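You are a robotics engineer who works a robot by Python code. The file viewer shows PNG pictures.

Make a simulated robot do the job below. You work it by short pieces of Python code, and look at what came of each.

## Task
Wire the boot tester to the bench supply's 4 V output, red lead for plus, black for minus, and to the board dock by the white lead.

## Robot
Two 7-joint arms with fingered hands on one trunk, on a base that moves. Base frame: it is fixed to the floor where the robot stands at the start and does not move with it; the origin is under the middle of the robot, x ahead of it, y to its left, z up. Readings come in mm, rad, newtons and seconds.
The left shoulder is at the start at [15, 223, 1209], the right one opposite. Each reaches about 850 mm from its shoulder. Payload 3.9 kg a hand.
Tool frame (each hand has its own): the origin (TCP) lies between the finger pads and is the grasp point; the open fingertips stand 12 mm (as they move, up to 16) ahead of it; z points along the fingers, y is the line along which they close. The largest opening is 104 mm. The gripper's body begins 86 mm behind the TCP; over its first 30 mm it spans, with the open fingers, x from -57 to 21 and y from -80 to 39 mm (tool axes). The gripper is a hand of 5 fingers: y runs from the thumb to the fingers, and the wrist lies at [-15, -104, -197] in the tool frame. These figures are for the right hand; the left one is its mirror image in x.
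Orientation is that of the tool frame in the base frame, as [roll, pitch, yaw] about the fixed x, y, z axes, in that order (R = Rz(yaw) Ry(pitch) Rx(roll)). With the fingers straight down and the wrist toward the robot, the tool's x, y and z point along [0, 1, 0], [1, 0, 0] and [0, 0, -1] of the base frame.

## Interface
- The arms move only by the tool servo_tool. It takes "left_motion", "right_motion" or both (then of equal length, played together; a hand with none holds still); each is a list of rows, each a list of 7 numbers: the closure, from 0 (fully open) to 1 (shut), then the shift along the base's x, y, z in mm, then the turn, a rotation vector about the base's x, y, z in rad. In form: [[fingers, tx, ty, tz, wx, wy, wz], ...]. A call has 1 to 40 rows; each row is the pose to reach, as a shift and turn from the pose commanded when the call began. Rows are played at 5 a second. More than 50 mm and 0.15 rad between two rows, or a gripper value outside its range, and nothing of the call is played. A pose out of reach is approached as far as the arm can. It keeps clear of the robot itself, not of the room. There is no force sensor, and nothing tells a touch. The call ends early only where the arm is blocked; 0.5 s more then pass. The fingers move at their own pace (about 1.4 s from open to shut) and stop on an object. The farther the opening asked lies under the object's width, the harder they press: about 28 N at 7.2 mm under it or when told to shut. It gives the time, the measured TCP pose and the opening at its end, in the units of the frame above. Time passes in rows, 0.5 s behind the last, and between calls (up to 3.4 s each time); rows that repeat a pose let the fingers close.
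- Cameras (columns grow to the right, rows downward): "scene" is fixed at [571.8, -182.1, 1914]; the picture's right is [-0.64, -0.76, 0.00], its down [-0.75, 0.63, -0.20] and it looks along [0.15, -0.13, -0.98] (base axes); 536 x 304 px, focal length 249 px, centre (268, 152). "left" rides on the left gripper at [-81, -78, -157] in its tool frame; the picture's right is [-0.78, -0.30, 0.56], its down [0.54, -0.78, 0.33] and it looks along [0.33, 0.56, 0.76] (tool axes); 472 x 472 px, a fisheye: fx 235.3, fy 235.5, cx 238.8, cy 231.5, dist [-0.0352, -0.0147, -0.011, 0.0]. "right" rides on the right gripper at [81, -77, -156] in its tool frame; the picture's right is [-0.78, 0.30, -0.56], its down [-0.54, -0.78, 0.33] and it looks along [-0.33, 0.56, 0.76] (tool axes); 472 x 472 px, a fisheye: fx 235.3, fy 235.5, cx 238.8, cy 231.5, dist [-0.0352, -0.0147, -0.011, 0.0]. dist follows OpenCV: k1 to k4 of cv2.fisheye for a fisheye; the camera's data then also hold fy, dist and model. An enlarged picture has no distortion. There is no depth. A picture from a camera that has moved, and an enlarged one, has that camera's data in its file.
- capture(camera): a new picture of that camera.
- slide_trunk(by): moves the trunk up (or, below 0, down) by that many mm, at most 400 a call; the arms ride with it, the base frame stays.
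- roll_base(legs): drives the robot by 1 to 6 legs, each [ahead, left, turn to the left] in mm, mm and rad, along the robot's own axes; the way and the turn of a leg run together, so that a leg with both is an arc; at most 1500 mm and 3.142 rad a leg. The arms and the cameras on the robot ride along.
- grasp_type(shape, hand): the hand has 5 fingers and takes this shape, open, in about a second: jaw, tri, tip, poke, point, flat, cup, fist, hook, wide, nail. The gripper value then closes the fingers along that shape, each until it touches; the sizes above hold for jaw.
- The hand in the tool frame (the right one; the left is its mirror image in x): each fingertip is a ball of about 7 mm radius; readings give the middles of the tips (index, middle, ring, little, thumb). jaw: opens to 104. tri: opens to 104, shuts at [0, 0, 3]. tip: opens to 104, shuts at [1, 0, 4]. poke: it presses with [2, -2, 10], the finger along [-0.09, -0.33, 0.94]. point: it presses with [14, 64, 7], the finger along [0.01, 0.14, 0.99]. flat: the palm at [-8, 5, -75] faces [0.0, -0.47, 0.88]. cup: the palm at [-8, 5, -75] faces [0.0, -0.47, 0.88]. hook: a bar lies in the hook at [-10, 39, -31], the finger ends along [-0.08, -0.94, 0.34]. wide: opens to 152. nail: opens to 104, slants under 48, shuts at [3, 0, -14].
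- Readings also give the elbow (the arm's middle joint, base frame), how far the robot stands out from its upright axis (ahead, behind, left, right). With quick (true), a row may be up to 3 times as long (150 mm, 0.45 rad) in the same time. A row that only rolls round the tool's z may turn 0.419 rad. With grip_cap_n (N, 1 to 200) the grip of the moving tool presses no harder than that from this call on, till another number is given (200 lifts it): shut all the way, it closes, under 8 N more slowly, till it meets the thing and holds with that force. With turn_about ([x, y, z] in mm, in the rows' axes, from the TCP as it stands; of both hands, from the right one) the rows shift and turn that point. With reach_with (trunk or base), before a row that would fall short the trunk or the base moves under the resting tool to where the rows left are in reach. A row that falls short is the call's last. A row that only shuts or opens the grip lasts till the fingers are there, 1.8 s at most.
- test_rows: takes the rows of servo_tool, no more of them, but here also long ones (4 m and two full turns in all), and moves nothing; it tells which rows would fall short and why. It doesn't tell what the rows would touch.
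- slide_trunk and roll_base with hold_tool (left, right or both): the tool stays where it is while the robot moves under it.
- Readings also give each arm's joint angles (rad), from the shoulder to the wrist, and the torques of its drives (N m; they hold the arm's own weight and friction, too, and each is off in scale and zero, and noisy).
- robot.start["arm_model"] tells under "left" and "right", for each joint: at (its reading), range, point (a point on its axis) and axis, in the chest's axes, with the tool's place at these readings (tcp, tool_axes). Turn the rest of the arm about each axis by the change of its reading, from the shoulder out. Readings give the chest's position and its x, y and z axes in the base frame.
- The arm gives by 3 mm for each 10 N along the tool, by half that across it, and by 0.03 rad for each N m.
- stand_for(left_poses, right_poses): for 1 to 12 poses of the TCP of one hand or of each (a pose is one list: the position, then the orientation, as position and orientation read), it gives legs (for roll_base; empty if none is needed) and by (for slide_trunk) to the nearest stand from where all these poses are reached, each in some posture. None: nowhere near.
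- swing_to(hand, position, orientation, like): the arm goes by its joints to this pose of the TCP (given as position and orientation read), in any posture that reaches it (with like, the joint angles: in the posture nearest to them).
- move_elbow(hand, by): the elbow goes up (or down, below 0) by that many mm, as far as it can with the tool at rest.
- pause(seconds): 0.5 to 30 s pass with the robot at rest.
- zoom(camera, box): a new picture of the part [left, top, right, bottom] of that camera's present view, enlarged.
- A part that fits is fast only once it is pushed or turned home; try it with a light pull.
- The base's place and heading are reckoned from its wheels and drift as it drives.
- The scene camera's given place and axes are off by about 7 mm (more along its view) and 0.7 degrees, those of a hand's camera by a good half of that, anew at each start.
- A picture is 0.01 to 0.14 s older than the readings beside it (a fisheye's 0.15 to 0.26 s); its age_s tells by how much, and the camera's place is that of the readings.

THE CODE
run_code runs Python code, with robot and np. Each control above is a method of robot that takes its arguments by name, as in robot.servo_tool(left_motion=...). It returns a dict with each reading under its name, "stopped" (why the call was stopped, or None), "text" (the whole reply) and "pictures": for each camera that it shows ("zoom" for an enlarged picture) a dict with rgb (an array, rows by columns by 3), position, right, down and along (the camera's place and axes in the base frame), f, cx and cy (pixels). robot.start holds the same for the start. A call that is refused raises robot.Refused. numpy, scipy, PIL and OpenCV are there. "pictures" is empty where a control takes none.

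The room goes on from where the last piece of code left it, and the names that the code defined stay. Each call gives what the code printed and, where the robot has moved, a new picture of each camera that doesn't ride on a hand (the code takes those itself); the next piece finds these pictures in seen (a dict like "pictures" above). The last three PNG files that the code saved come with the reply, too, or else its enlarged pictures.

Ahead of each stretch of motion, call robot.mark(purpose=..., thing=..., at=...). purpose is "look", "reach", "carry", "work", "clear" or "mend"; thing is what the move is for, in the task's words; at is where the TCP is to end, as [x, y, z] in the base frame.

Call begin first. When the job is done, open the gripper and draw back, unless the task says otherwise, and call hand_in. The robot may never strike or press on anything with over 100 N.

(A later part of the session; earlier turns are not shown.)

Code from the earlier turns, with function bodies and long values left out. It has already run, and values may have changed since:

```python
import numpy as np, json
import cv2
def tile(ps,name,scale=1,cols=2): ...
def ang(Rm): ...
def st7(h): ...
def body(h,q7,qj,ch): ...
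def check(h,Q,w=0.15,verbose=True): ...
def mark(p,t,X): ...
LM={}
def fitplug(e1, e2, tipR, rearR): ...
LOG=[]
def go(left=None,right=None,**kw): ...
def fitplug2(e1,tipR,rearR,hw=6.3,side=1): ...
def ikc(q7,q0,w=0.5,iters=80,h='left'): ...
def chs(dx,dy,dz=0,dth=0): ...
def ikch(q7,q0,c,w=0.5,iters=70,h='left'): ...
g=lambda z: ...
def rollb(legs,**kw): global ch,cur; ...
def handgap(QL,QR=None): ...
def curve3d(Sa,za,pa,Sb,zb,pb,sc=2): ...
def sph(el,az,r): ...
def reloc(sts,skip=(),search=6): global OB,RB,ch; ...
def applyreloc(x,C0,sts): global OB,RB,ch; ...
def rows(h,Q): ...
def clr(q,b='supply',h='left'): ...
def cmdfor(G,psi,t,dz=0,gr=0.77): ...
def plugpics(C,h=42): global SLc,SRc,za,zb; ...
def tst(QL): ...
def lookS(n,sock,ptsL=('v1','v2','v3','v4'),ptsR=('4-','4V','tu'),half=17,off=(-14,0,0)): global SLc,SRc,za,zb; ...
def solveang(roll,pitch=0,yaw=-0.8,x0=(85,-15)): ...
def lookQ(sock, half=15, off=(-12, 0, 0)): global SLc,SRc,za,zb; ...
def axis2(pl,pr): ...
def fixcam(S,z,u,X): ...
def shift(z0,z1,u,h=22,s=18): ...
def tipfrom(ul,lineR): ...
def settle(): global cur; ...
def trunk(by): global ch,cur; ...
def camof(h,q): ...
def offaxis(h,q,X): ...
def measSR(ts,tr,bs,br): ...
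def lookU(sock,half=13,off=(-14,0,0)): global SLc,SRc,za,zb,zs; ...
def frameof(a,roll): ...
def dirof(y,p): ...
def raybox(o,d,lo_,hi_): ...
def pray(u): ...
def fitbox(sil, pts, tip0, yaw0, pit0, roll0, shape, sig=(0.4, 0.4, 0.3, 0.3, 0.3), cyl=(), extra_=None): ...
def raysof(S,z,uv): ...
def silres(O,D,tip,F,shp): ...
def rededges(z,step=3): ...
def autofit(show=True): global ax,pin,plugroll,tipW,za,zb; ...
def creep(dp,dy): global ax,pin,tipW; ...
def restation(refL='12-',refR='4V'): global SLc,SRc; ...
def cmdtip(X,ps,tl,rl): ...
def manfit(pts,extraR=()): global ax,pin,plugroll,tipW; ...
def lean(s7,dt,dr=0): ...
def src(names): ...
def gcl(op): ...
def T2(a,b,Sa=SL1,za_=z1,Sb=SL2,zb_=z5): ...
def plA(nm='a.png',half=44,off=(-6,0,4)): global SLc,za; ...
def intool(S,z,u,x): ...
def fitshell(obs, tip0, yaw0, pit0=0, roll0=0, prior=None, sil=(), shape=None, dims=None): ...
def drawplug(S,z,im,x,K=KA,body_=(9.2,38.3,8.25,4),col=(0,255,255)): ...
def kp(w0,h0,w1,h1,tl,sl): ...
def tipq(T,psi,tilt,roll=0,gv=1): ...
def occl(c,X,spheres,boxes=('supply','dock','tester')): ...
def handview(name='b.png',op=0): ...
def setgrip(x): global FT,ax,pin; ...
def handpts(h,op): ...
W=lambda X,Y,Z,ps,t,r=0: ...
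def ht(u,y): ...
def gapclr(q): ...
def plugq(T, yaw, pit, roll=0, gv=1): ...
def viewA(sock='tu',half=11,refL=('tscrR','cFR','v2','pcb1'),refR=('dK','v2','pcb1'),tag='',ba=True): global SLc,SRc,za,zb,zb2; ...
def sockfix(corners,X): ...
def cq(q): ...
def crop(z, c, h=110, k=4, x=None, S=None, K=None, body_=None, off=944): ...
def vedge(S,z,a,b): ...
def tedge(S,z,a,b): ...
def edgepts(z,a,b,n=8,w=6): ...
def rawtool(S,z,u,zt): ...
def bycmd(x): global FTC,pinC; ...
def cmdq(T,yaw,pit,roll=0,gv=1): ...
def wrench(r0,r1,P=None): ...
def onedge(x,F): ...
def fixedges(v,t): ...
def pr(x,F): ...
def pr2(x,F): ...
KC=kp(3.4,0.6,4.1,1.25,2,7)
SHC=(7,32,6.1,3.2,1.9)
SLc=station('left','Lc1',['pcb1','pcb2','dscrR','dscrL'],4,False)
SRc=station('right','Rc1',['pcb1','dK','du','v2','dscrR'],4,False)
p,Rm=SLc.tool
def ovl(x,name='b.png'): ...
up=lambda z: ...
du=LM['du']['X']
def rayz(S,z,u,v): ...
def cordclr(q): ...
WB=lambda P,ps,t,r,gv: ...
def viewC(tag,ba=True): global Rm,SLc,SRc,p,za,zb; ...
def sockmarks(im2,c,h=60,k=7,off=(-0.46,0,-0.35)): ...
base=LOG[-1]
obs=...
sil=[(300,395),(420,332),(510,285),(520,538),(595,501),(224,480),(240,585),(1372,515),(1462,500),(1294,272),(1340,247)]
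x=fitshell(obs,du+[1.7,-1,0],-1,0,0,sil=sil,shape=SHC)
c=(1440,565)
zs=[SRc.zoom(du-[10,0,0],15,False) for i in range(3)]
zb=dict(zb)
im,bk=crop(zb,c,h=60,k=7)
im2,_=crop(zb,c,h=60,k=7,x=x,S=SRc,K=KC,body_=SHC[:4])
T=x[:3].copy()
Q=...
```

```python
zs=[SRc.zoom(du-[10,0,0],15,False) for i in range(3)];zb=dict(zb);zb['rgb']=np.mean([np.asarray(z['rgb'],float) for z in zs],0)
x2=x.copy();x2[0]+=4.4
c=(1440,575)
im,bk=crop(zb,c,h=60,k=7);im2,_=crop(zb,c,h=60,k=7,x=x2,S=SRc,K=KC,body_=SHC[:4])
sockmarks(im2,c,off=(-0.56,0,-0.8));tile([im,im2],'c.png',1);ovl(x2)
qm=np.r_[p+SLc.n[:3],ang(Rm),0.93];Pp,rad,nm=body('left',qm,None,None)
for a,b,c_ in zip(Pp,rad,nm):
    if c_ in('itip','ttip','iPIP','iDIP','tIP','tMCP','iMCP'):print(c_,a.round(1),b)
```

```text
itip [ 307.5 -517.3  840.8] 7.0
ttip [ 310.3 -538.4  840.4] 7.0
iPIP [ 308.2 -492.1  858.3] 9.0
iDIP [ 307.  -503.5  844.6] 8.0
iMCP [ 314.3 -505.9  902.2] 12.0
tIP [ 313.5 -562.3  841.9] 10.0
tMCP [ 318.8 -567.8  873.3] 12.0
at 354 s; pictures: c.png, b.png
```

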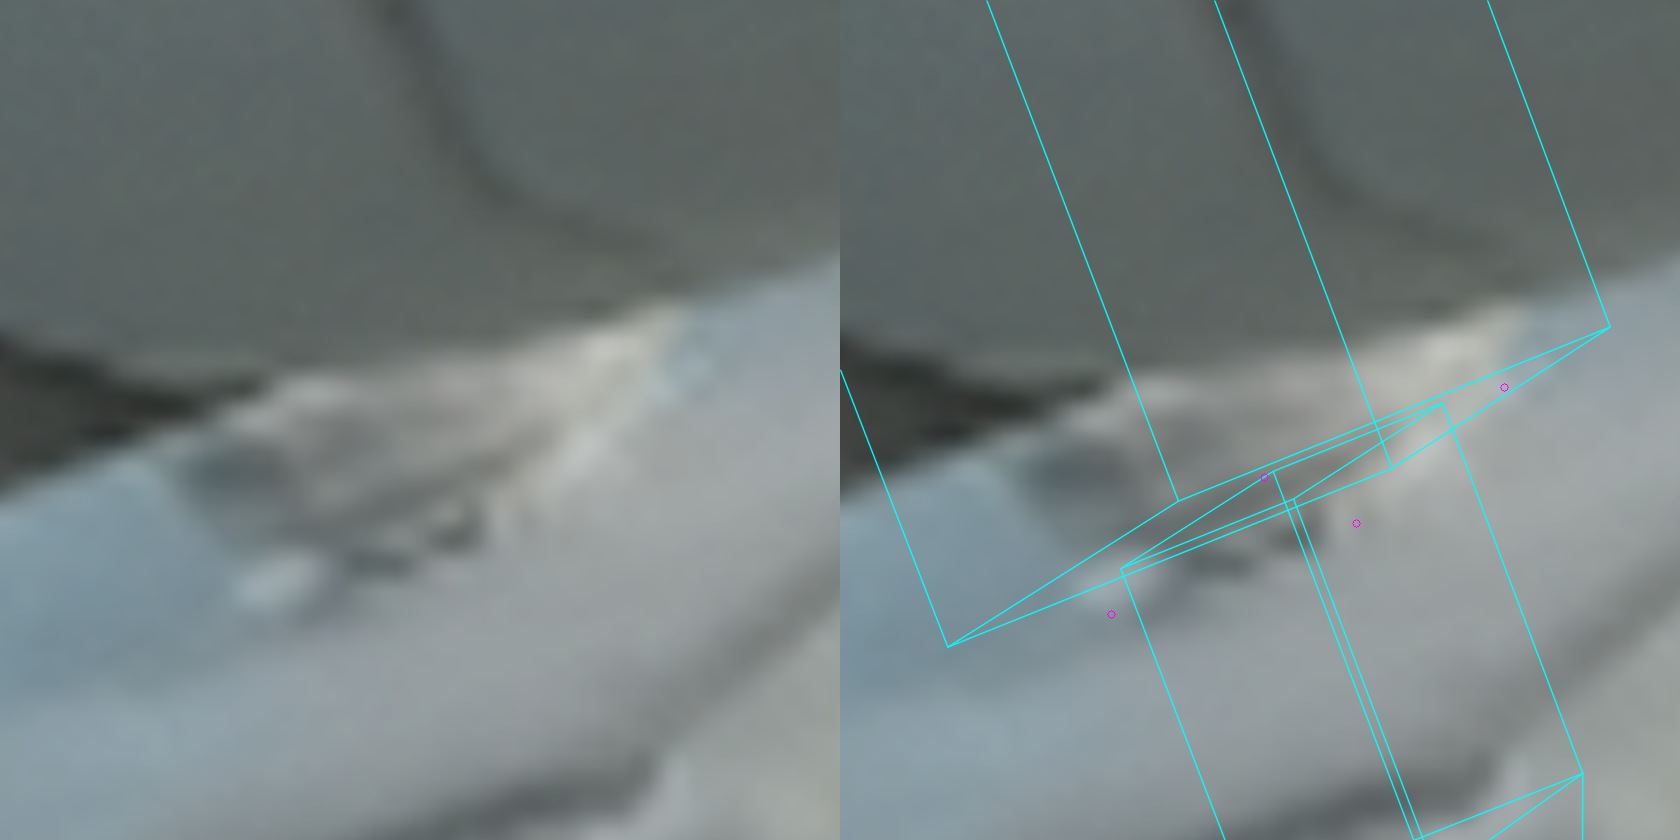

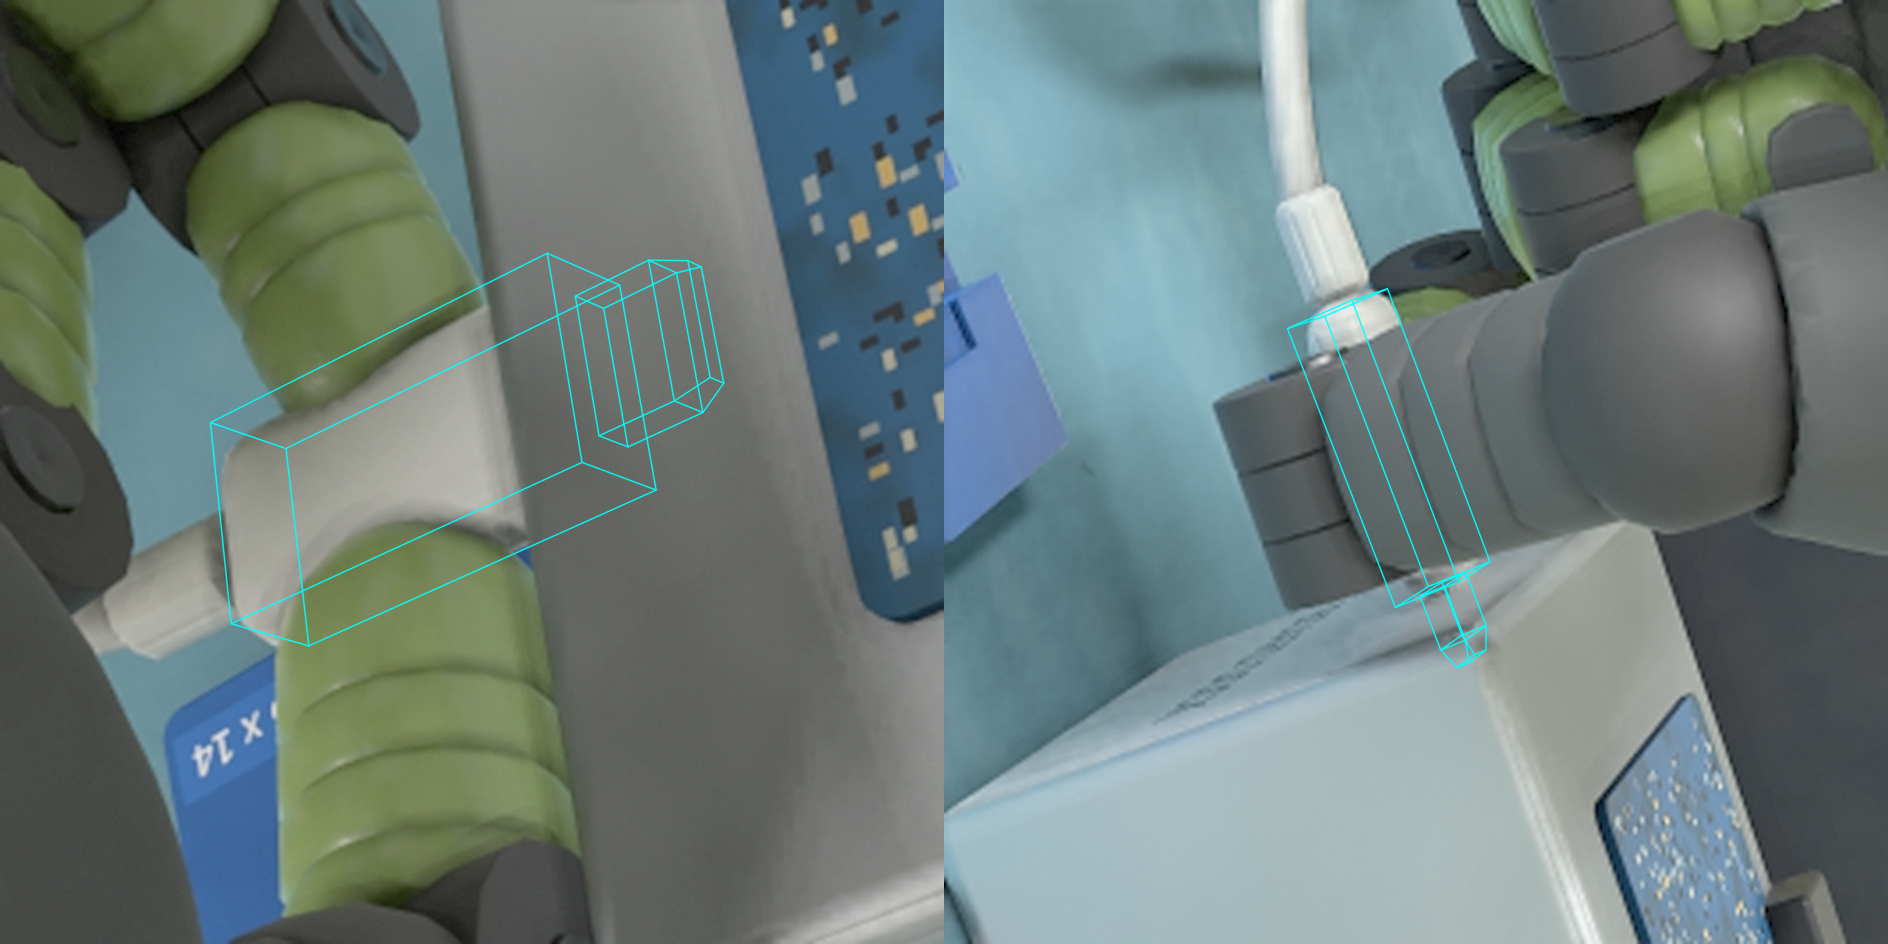

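```python
zprev=zb;q0=st7('left').copy()
Q=np.array([q0+np.r_[d,0,0,0,0,0,0] for d in (1,2,3,3,3)])
mark('work','push the white USB-C plug into the board dock',Q[-1])
rr=go(left=Q,grip_cap_n=28);print(wrench(base,LOG[-1]))
viewC('c12')
def shiftof(z0,z1,box,r=14):
    a=cv2.cvtColor(up(z0),cv2.COLOR_RGB2GRAY).astype(np.float32);b=cv2.cvtColor(up(z1),cv2.COLOR_RGB2GRAY).astype(np.float32)
    l,t,rr_,bb=box;m=cv2.matchTemplate(b[t-r:bb+r,l-r:rr_+r],a[t:bb,l:rr_],cv2.TM_CCOEFF_NORMED);k=np.unravel_index(m.argmax(),m.shape)
    sub=lambda f:0.5*(f[0]-f[2])/(f[0]-2*f[1]+f[2]) if len(f)==3 else 0
    return np.array([k[1]-r+sub(m[k[0],max(k[1]-1,0):k[1]+2]),k[0]-r+sub(m[max(k[0]-1,0):k[0]+2,k[1]])]).round(1),round(float(m.max()),3)
print('relief',shiftof(zprev,zb,(315,160,420,300)),'dock',shiftof(zprev,zb,(640,680,850,900)))
```

```text
left at [ 305.5  -526.66  827.9 ] ang [97.27  2.99 -3.7 ] err [-4.26  1.21  0.19] open 7.0 q [ 1.12 -0.35 -1.61  0.22  0.83 -1.67  2.26] elb [  62. -526. 1136.]
right at [ 397.51 -702.15  858.4 ] ang [110.15 -30.07 -15.07] err [-2.49 -2.15 -1.6 ] open 103.9 q [ 0.75  0.25 -0.35  0.79 -1.69  1.25  1.06] elb [  71. -917. 1045.]
t 355.4 stopped None chest [-234.57 -657.   1267.1 ] tipsL [[-3.8, 9.6, -13.5], [-0.8, -11.6, -16.3]]
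tau [27.9, -1.32, -0.56, -0.22, -2.67, 1.65, 0.32]
(array([-15.5,   0.3,  -3.1]), array([-1.17, -1.76, -2.24,  0.06, -0.03, -0.  , -0.07]))
Lc12 matched ['pcb1', 'pcb2', 'dscrR']
Rc12 matched ['pcb1', 'pcb2']
n [ 1.14 -0.43  0.33  0.4   0.65 -0.09] [ 0.54  0.46  0.1  -0.79  0.86  0.26]
relief (array([0.7, 1.7]), 0.991) dock (array([-0.7, -0.2]), 0.988)
at 355 s; pictures: scene, a.png
```

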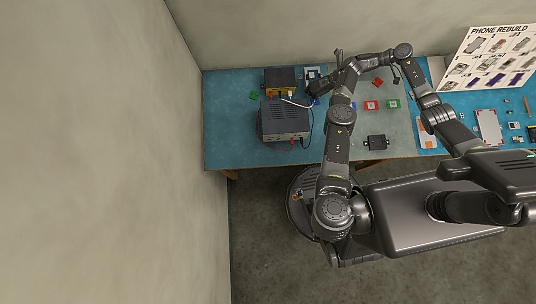

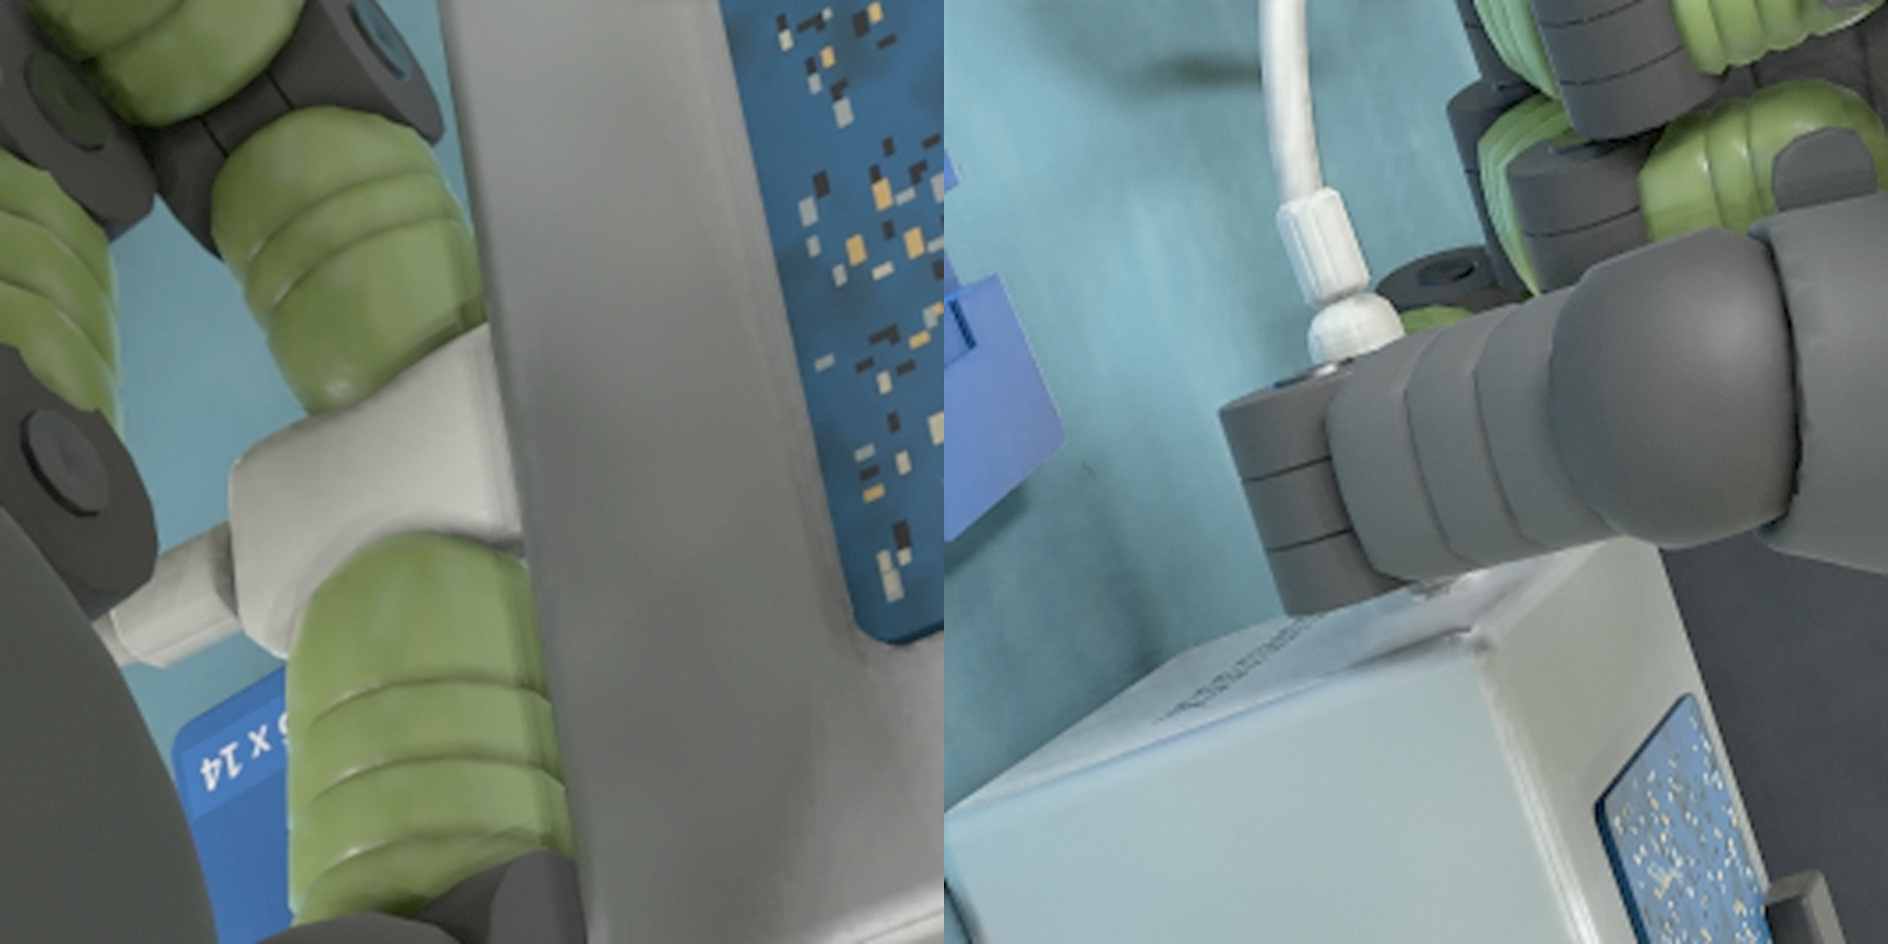

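```python
zprev=zb;q0=st7('left').copy()
Q=np.array([q0+np.r_[-d,0.04*d,-0.03*d,0,0,0,0] for d in (2,4.5,6.5,7.6,7.6,7.6)])
mark('work','try the white USB-C plug with a light pull',Q[-1])
rr=go(left=Q,grip_cap_n=28);print(wrench(base,LOG[-1]),wrench(LOG[-2],LOG[-1]))
viewC('c13')
print('relief',shiftof(zprev,zb,(315,160,420,300)),'dock',shiftof(zprev,zb,(640,680,850,900)))
```

```text
left at [ 301.83 -527.75  827.8 ] ang [96.71  2.93 -3.52] err [-0.32 -0.19  0.32] open 7.4 q [ 1.12 -0.25 -1.61  0.44  0.83 -1.75  2.35] elb [  68. -494. 1133.]
right at [ 399.41 -700.86  857.4 ] ang [110.15 -30.08 -15.17] err [-0.59 -0.86 -2.6 ] open 103.9 q [ 0.75  0.25 -0.35  0.8  -1.7   1.25  1.07] elb [  69. -918. 1046.]
t 357.3 stopped None chest [-231.03 -657.25 1266.7 ] tipsL [[-4.1, 10.1, -14.0], [-4.8, -12.0, -16.4]]
tau [22.68, 0.5, 1.48, -1.06, -0.96, -1.08, 0.07]
(array([-0.7, -1.7, -2. ]), array([ 0.38, -0.38, -1.  , -0.05,  0.02,  0.  ,  0.03])) (array([14.8, -2.4, -0.7]), array([ 0.59,  1.24,  2.16, -0.4 ,  0.04,  0.  ,  0.1 ]))
Lc13 matched ['pcb1', 'pcb2', 'dscrR']
Rc13 matched ['pcb1', 'pcb2']
n [ 0.81 -0.37  0.02  0.22  0.5  -0.53] [ 0.42  0.2   0.04 -0.35  0.67  0.19]
relief (array([ 3.1, -1.9]), 0.984) dock (array([2.8, 2.8]), 0.984)
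at 357 s; pictures: scene, a.png
```

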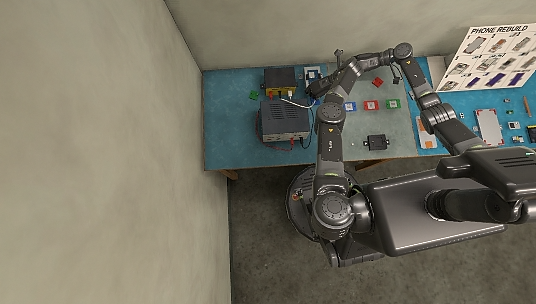

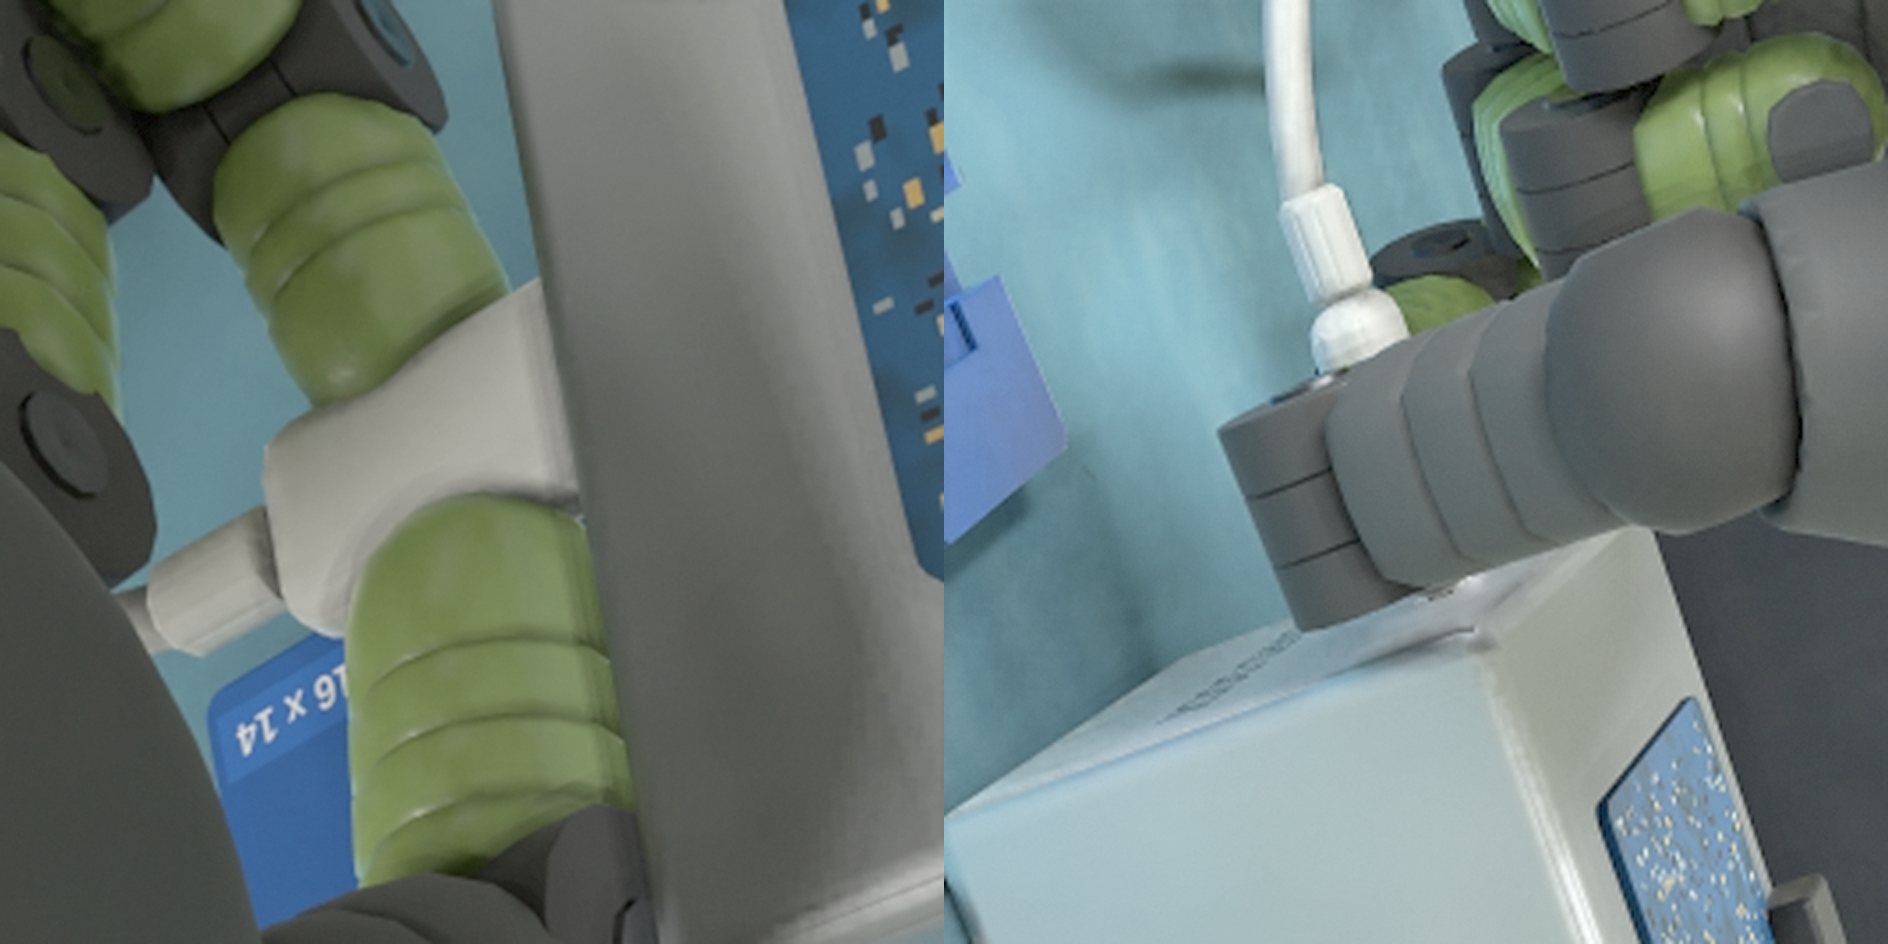

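```python
zprev=zb;q0=st7('left').copy()
Q=np.array([q0+np.r_[-d,0,0,0,0,0,0] for d in (1.1,2.2,2.2,2.2)])
mark('work','try the white USB-C plug with a light pull',Q[-1])
rr=go(left=Q,grip_cap_n=28);print(wrench(base,LOG[-1]),wrench(LOG[-2],LOG[-1]))
viewC('c14')
print('relief',shiftof(zprev,zb,(315,160,420,300)),'dock',shiftof(zprev,zb,(640,680,850,900)))
```

```text
left at [ 300.61 -527.78  827.8 ] ang [96.71  2.93 -3.52] err [ 0.65 -0.22  0.32] open 6.9 q [ 1.12 -0.23 -1.6   0.48  0.82 -1.76  2.36] elb [  70. -490. 1130.]
right at [ 399.8 -700.7  857.2] ang [110.22 -30.02 -15.13] err [-0.2 -0.7 -2.8] open 103.9 q [ 0.75  0.25 -0.35  0.81 -1.7   1.25  1.07] elb [  72. -915. 1045.]
t 358.1 stopped None chest [-231.19 -656.36 1266.1 ] tipsL [[-4.1, 10.1, -14.0], [-4.7, -12.5, -14.6]]
tau [20.19, 0.6, 1.11, -1.64, -0.14, -1.69, -0.08]
(array([ 3.9, -2.5,  0.7]), array([ 1.19, -0.64, -1.26, -0.47,  0.06,  0.01,  0.03])) (array([ 4.6, -0.7,  2.6]), array([ 0.79, -0.23, -0.24, -0.43,  0.04,  0.01,  0.  ]))
Lc14 matched ['pcb1', 'pcb2', 'dscrR']
Rc14 matched ['pcb1', 'pcb2']
n [ 0.8  -1.04 -0.1   0.8   0.59 -0.19] [ 0.43  0.16  0.03 -0.29  0.68  0.2 ]
relief (array([ 2.4, -6.3]), 0.987) dock (array([-2.1, -1.7]), 0.985)
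at 358 s; pictures: scene, a.png
```

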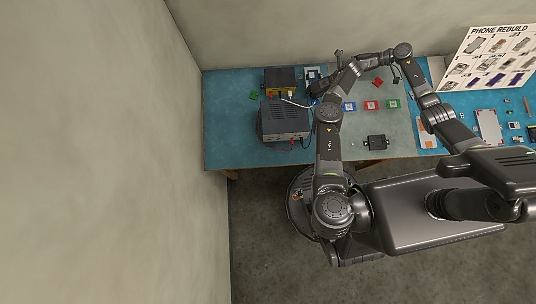

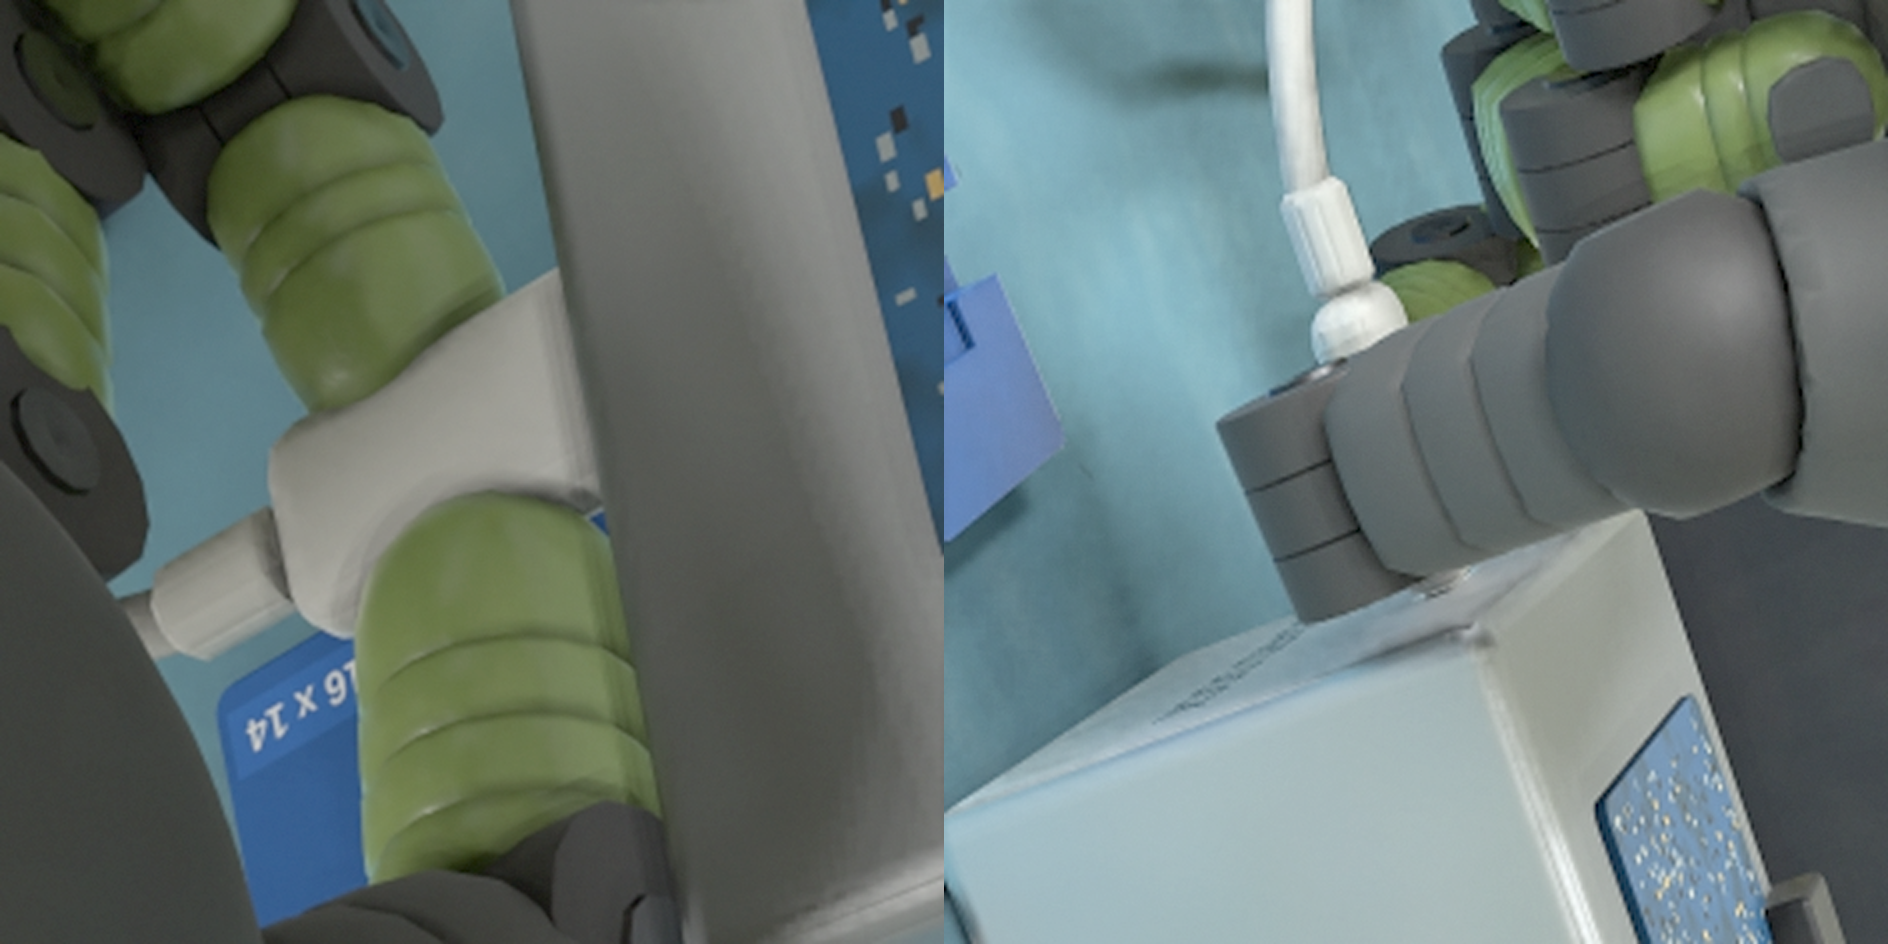

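```python
q0=st7('left').copy();off=SLc.n[:3]+(p-q0[:3]);print(off)
qa=q0.copy();qa[0]+=1.2;qa[6]=0.86;qb=qa.copy();qb[6]=0.78
Gr=np.array([291.0,-527.6,840.8])-[1.0,-0.7,0]
qc=WB(Gr,90,3,-3,0.78)
Q=np.r_[[qa,qb],[qb+(qc-qb)*t for t in (0.2,0.55,0.87,1,1,1)]]
print([cordclr(q) for q in Q[[0,-1]]],clr(Q[1],'dock'),clr(Q[-1]),clr(Q[-1],'blue'))
mark('reach','shoulder of the white USB-C plug',Q[-1])
rr=go(left=Q,grip_cap_n=28)
viewC('c15')
print('relief',shiftof(zprev,zb,(315,160,420,300)),'dock',shiftof(zprev,zb,(640,680,850,900)))
```

```text
[ 1.45 -1.26  0.21]
['   7 mDIP', '   1 lmid']   6 tIP     15 rPIP    25 ttip  
left at [ 286.48 -524.31  827.5 ] ang [90.07  3.04 -3.35] err [ 0.93 -0.16  0.86] open 22.6 q [ 1.13 -0.09 -1.67  0.79  0.85 -1.8   2.41] elb [  74. -443. 1127.]
right at [ 399.38 -700.64  857.5 ] ang [110.32 -30.05 -14.97] err [-0.62 -0.64 -2.5 ] open 103.9 q [ 0.75  0.25 -0.35  0.81 -1.7   1.25  1.07] elb [  72. -919. 1049.]
t 361.2 stopped None chest [-231.53 -656.74 1266.7 ] tipsL [[-2.5, 18.9, -12.5], [-2.8, -19.4, -15.1]]
tau [21.05, -1.17, 3.22, -0.82, -0.46, -0.72, -0.05]
Lc15 matched ['pcb1', 'pcb2', 'dscrR']
Rc15 matched ['pcb1', 'pcb2']
n [ 0.49 -1.05  0.76  0.79 -0.16 -0.33] [ 0.51  0.24  0.04 -0.42  0.82  0.24]
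relief (array([-14. ,  -2.2]), 0.225) dock (array([-2.5, -0. ]), 0.978)
at 361 s; pictures: scene, a.png
```

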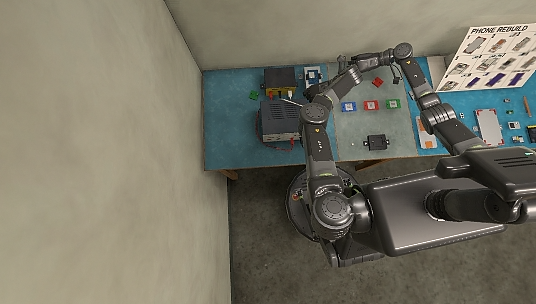

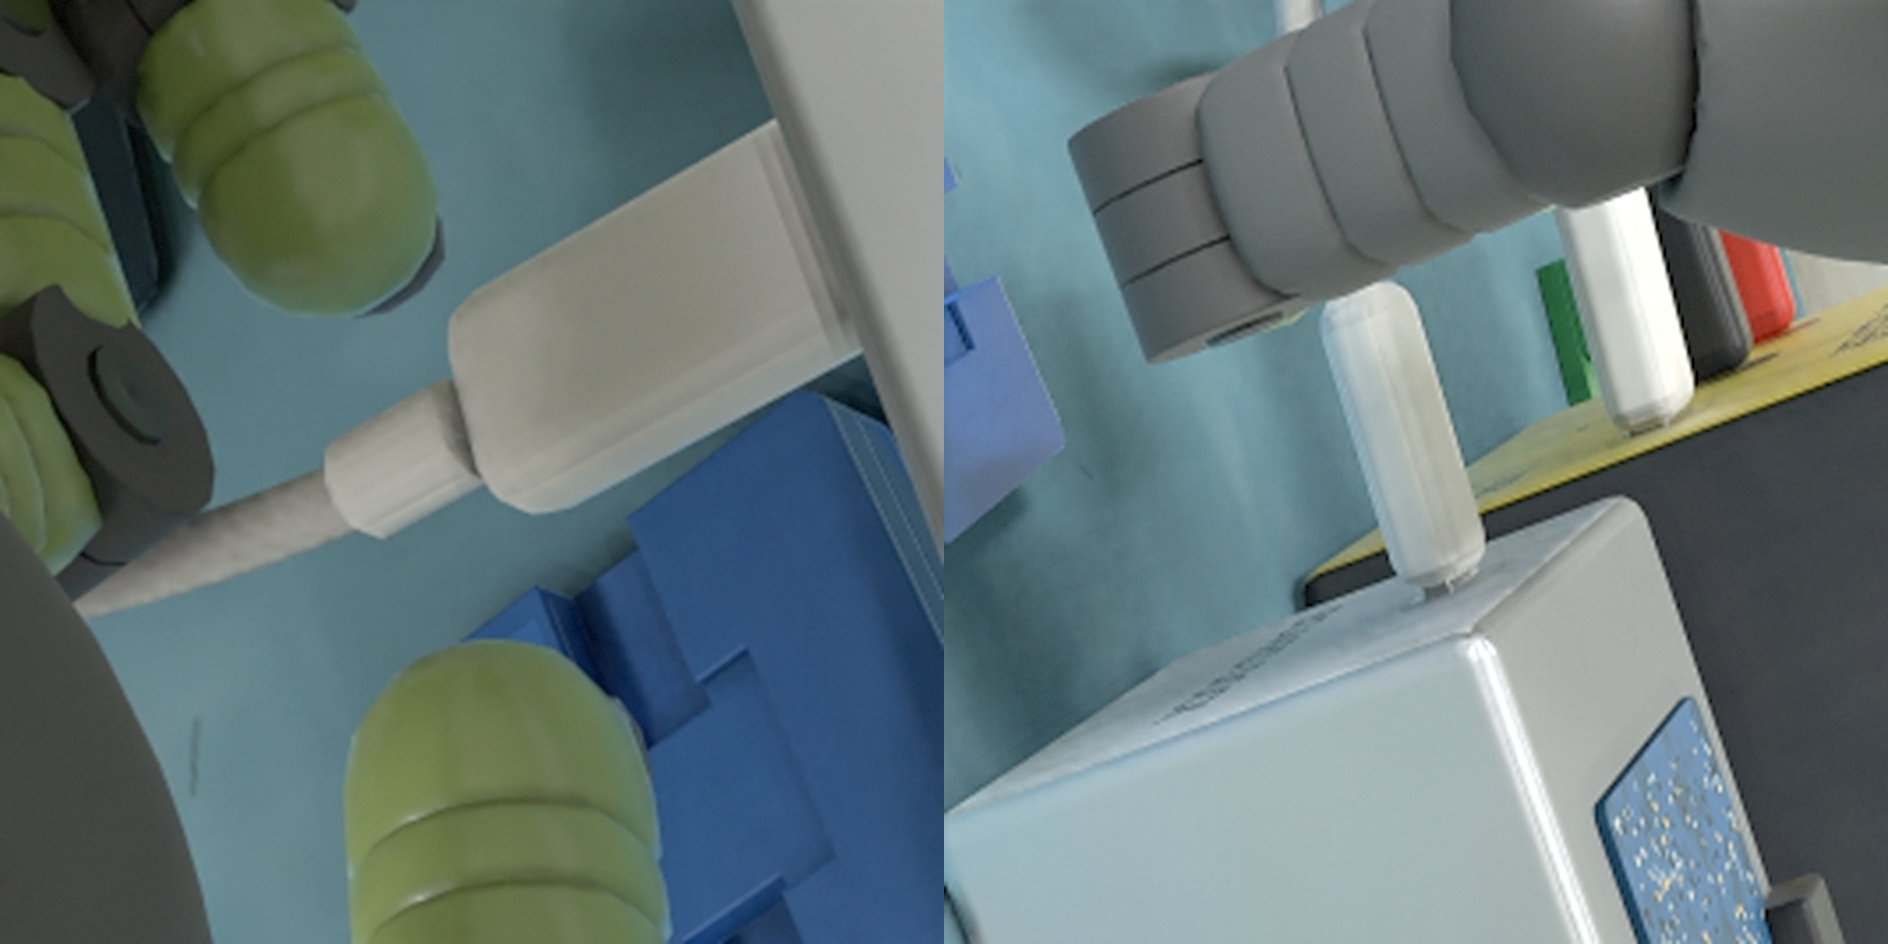

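```python
def avgzoom(S,X,half,n=3):
    zs=[S.zoom(X,half,False) for i in range(n)];z=dict(zs[0]);z['rgb']=np.mean([np.asarray(t['rgb'],float) for t in zs],0);return z
zb=avgzoom(SRc,du-[10,0,0],15)
obs=[((1447,580),KC['baseT']),((1426,588),KC['baseTb'])]
sil=[(500,285),(620,210),(750,137),(600,487),(720,425),(840,364),(450,360),(475,460),(1325,340),(1355,450),(1388,555),(1420,325),(1450,425),(1480,520),(1350,295)]
x=fitshell(obs,du+[5.5,-0.7,-0.7],-2,-1,0,sil=sil,shape=SHC);print(x[:3]-LM['du']['X']);ovl(x)
im,_=crop(zb,(1440,575),h=60,k=7);im2,_=crop(zb,(1645,415),h=60,k=7);tile([im,im2],'c.png',1)
F=frameof(dirof(x[3],x[4]),x[5]);print('relief',x[:3]-37.5*F[0],'balls',p+SLc.n[:3]+Rm@np.array([-2.7,-0.5,-14.3]))
zC0=zb
```

```text
tip [ 329.56 -528.39  840.94] +- [0.11 0.37 0.22] ypr [-3.  -2.9  1.1] +- [1.  0.6 1.2] cost 5.7
[ 5.99 -0.12 -0.4 ]
relief [ 292.16 -526.45  842.83] balls [ 290.43 -526.69  842.34]
at 361 s; pictures: b.png, c.png
```

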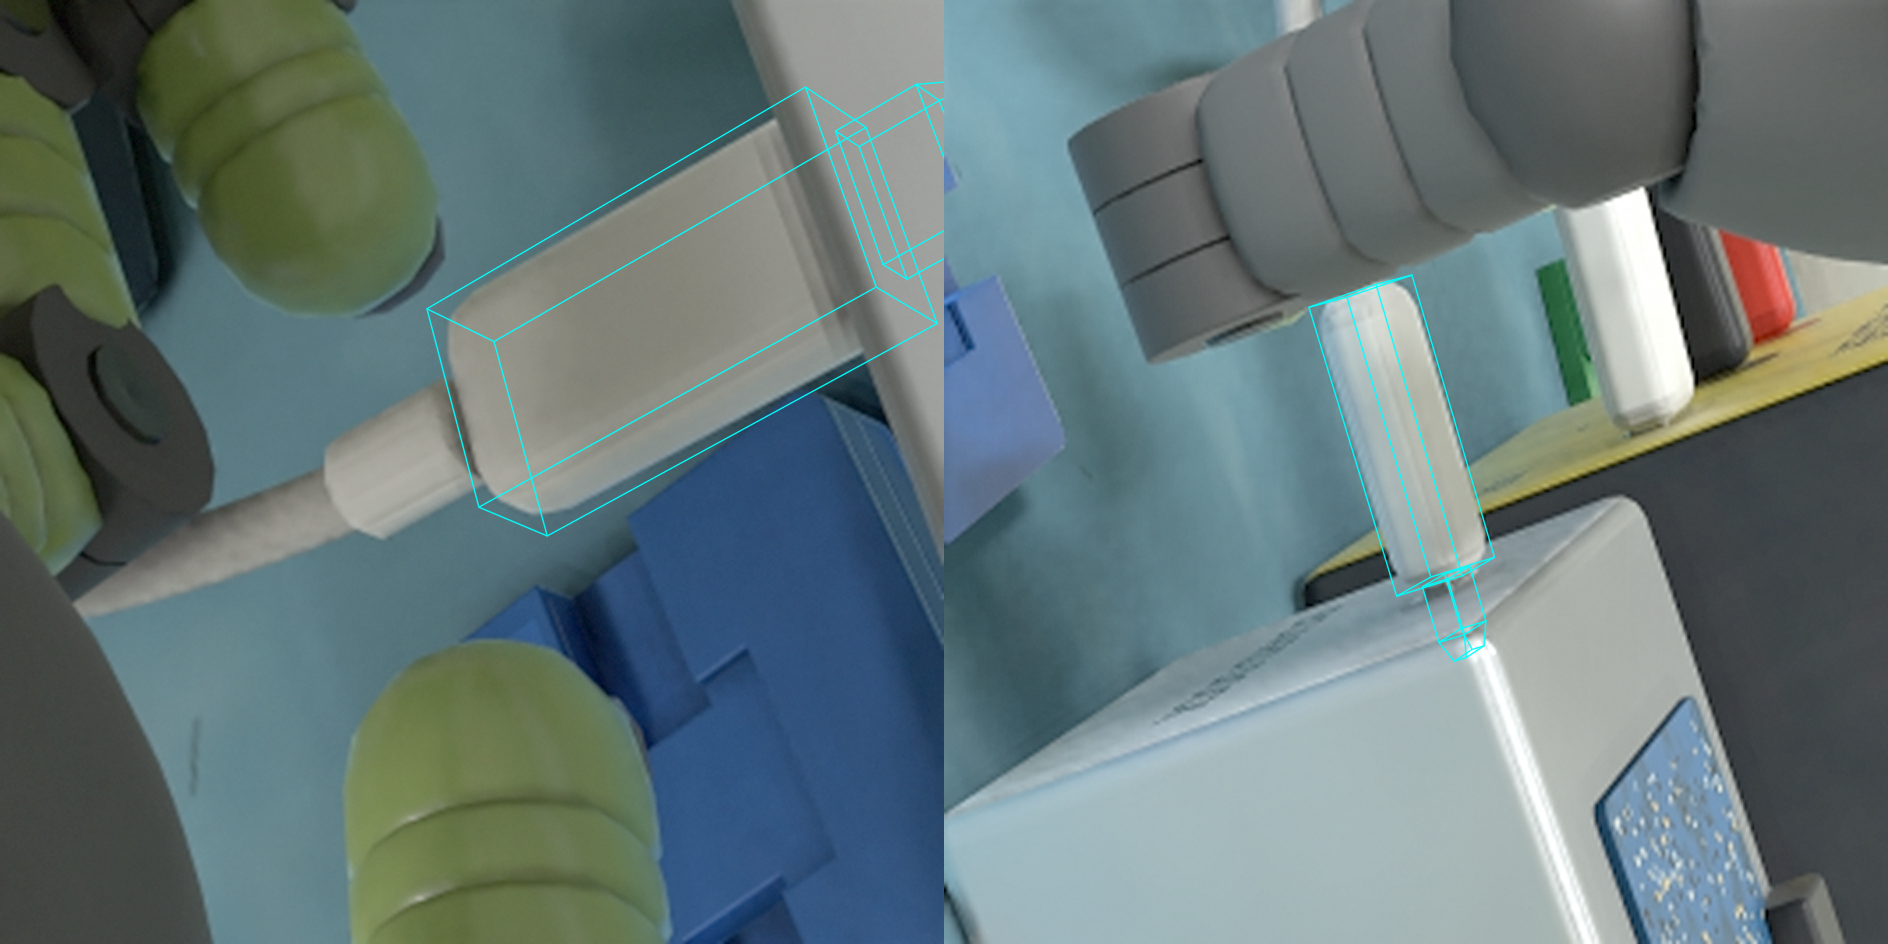

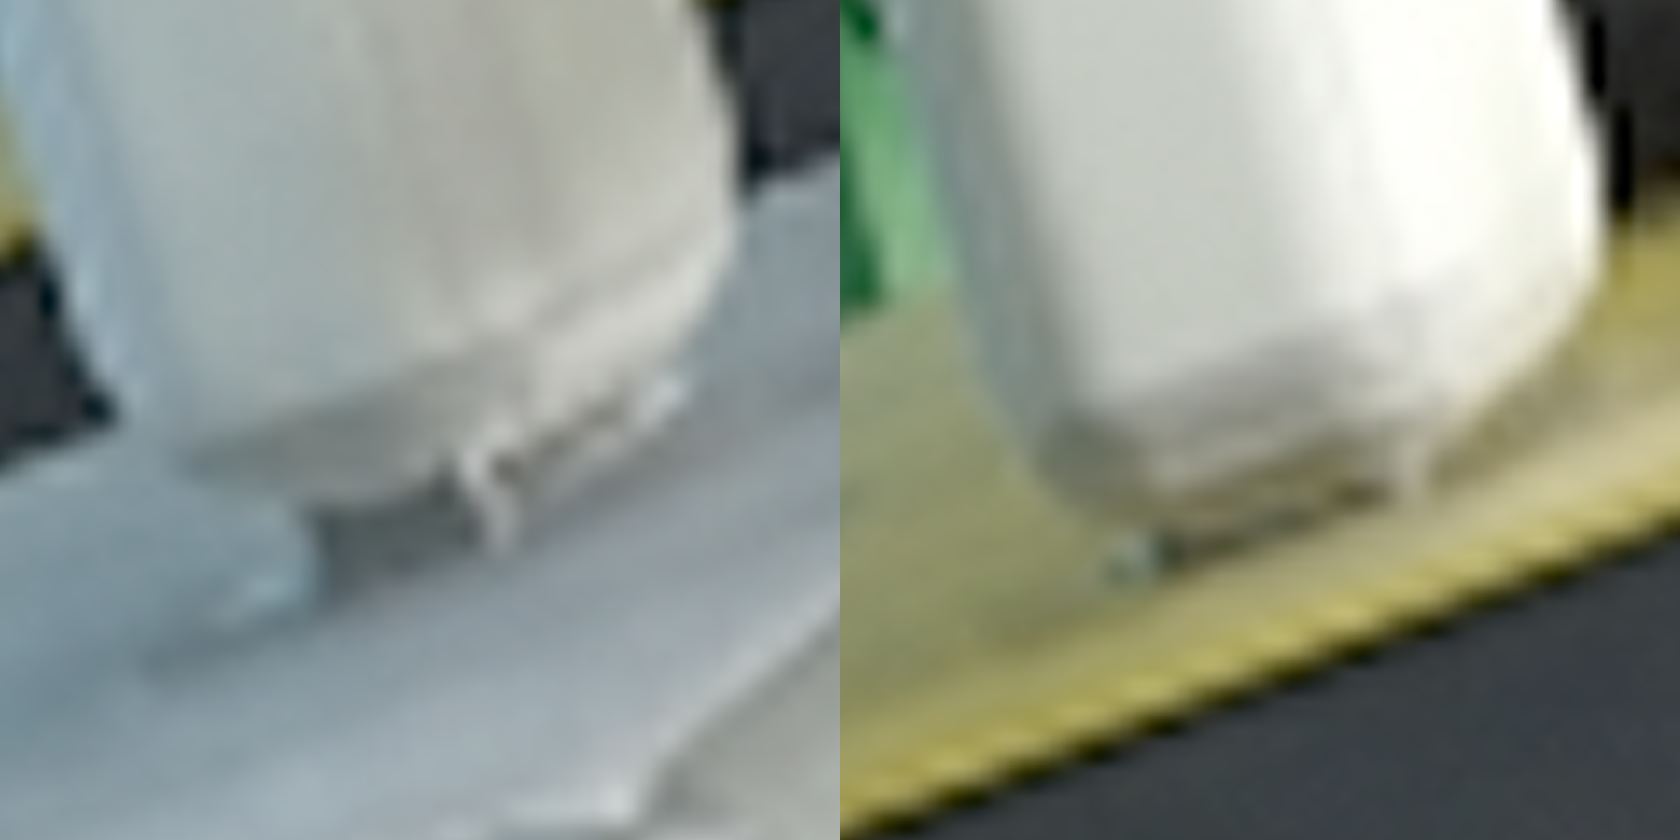

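```python
q0=st7('left').copy();base=LOG[-1]
R_=lambda dx,dy,dz,gv:np.r_[q0[:3]+[dx,dy,dz],q0[3:6],gv]
Q=np.array([R_(0.5,0.2,0,0.9),R_(0.8,0.2,0,1),R_(0.9,0.1,-0.1,1),R_(2.5,-0.2,-0.5,1),R_(5,-0.6,-0.9,1),R_(7.5,-0.8,-1.0,1),R_(10,-0.8,-1.0,1),R_(12,-0.8,-1.0,1),R_(12,-0.8,-1.0,1),R_(12,-0.8,-1.0,1)])
mark('work','press the white USB-C plug home',Q[-1])
rr=go(left=Q,grip_cap_n=26);print(wrench(base,LOG[-1]))
viewC('c16');zb=avgzoom(SRc,du-[10,0,0],15)
print('front',shiftof(zC0,zb,(430,470,550,575)),'dock',shiftof(zC0,zb,(640,680,850,900)))
im,_=crop(zb,(1440,575),h=60,k=7);im2,_=crop(zC0,(1440,575),h=60,k=7);tile([im,im2],'c.png',1)
```

```text
left at [ 288.92 -527.11  821.7 ] ang [90.41  3.27 -3.12] err [-8.63 -2.15 -3.94] open 0.0 q [ 1.12 -0.14 -1.67  0.69  0.85 -1.76  2.37] elb [  71. -456. 1126.]
right at [ 397.71 -701.75  860.2 ] ang [110.29 -30.17 -14.95] err [-2.29 -1.75  0.2 ] open 103.9 q [ 0.75  0.25 -0.35  0.79 -1.69  1.25  1.07] elb [  70. -916. 1045.]
t 364.2 stopped None chest [-235.11 -656.28 1265.5 ] tipsL [[-4.5, 4.9, -13.7], [0.8, -3.5, -18.1]]
tau [34.32, 0.31, 3.72, -1.37, -4.98, 1.38, 0.38]
(array([-21.5,  -1. , -10.7]), array([-1.36,  0.15, -0.81,  1.17, -0.14, -0.01, -0.37]))
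Lc16 matched ['pcb1', 'pcb2', 'dscrR']
Rc16 matched ['pcb1', 'pcb2']
n [ 0.18 -0.93 -0.15  0.74  0.19  0.12] [-0.29  0.54  0.15 -0.94 -0.48 -0.09]
front (array([ 0.5, -7.1]), 0.88) dock (array([-0.2, -3.9]), 0.991)
at 364 s; pictures: scene, a.png, c.png
```

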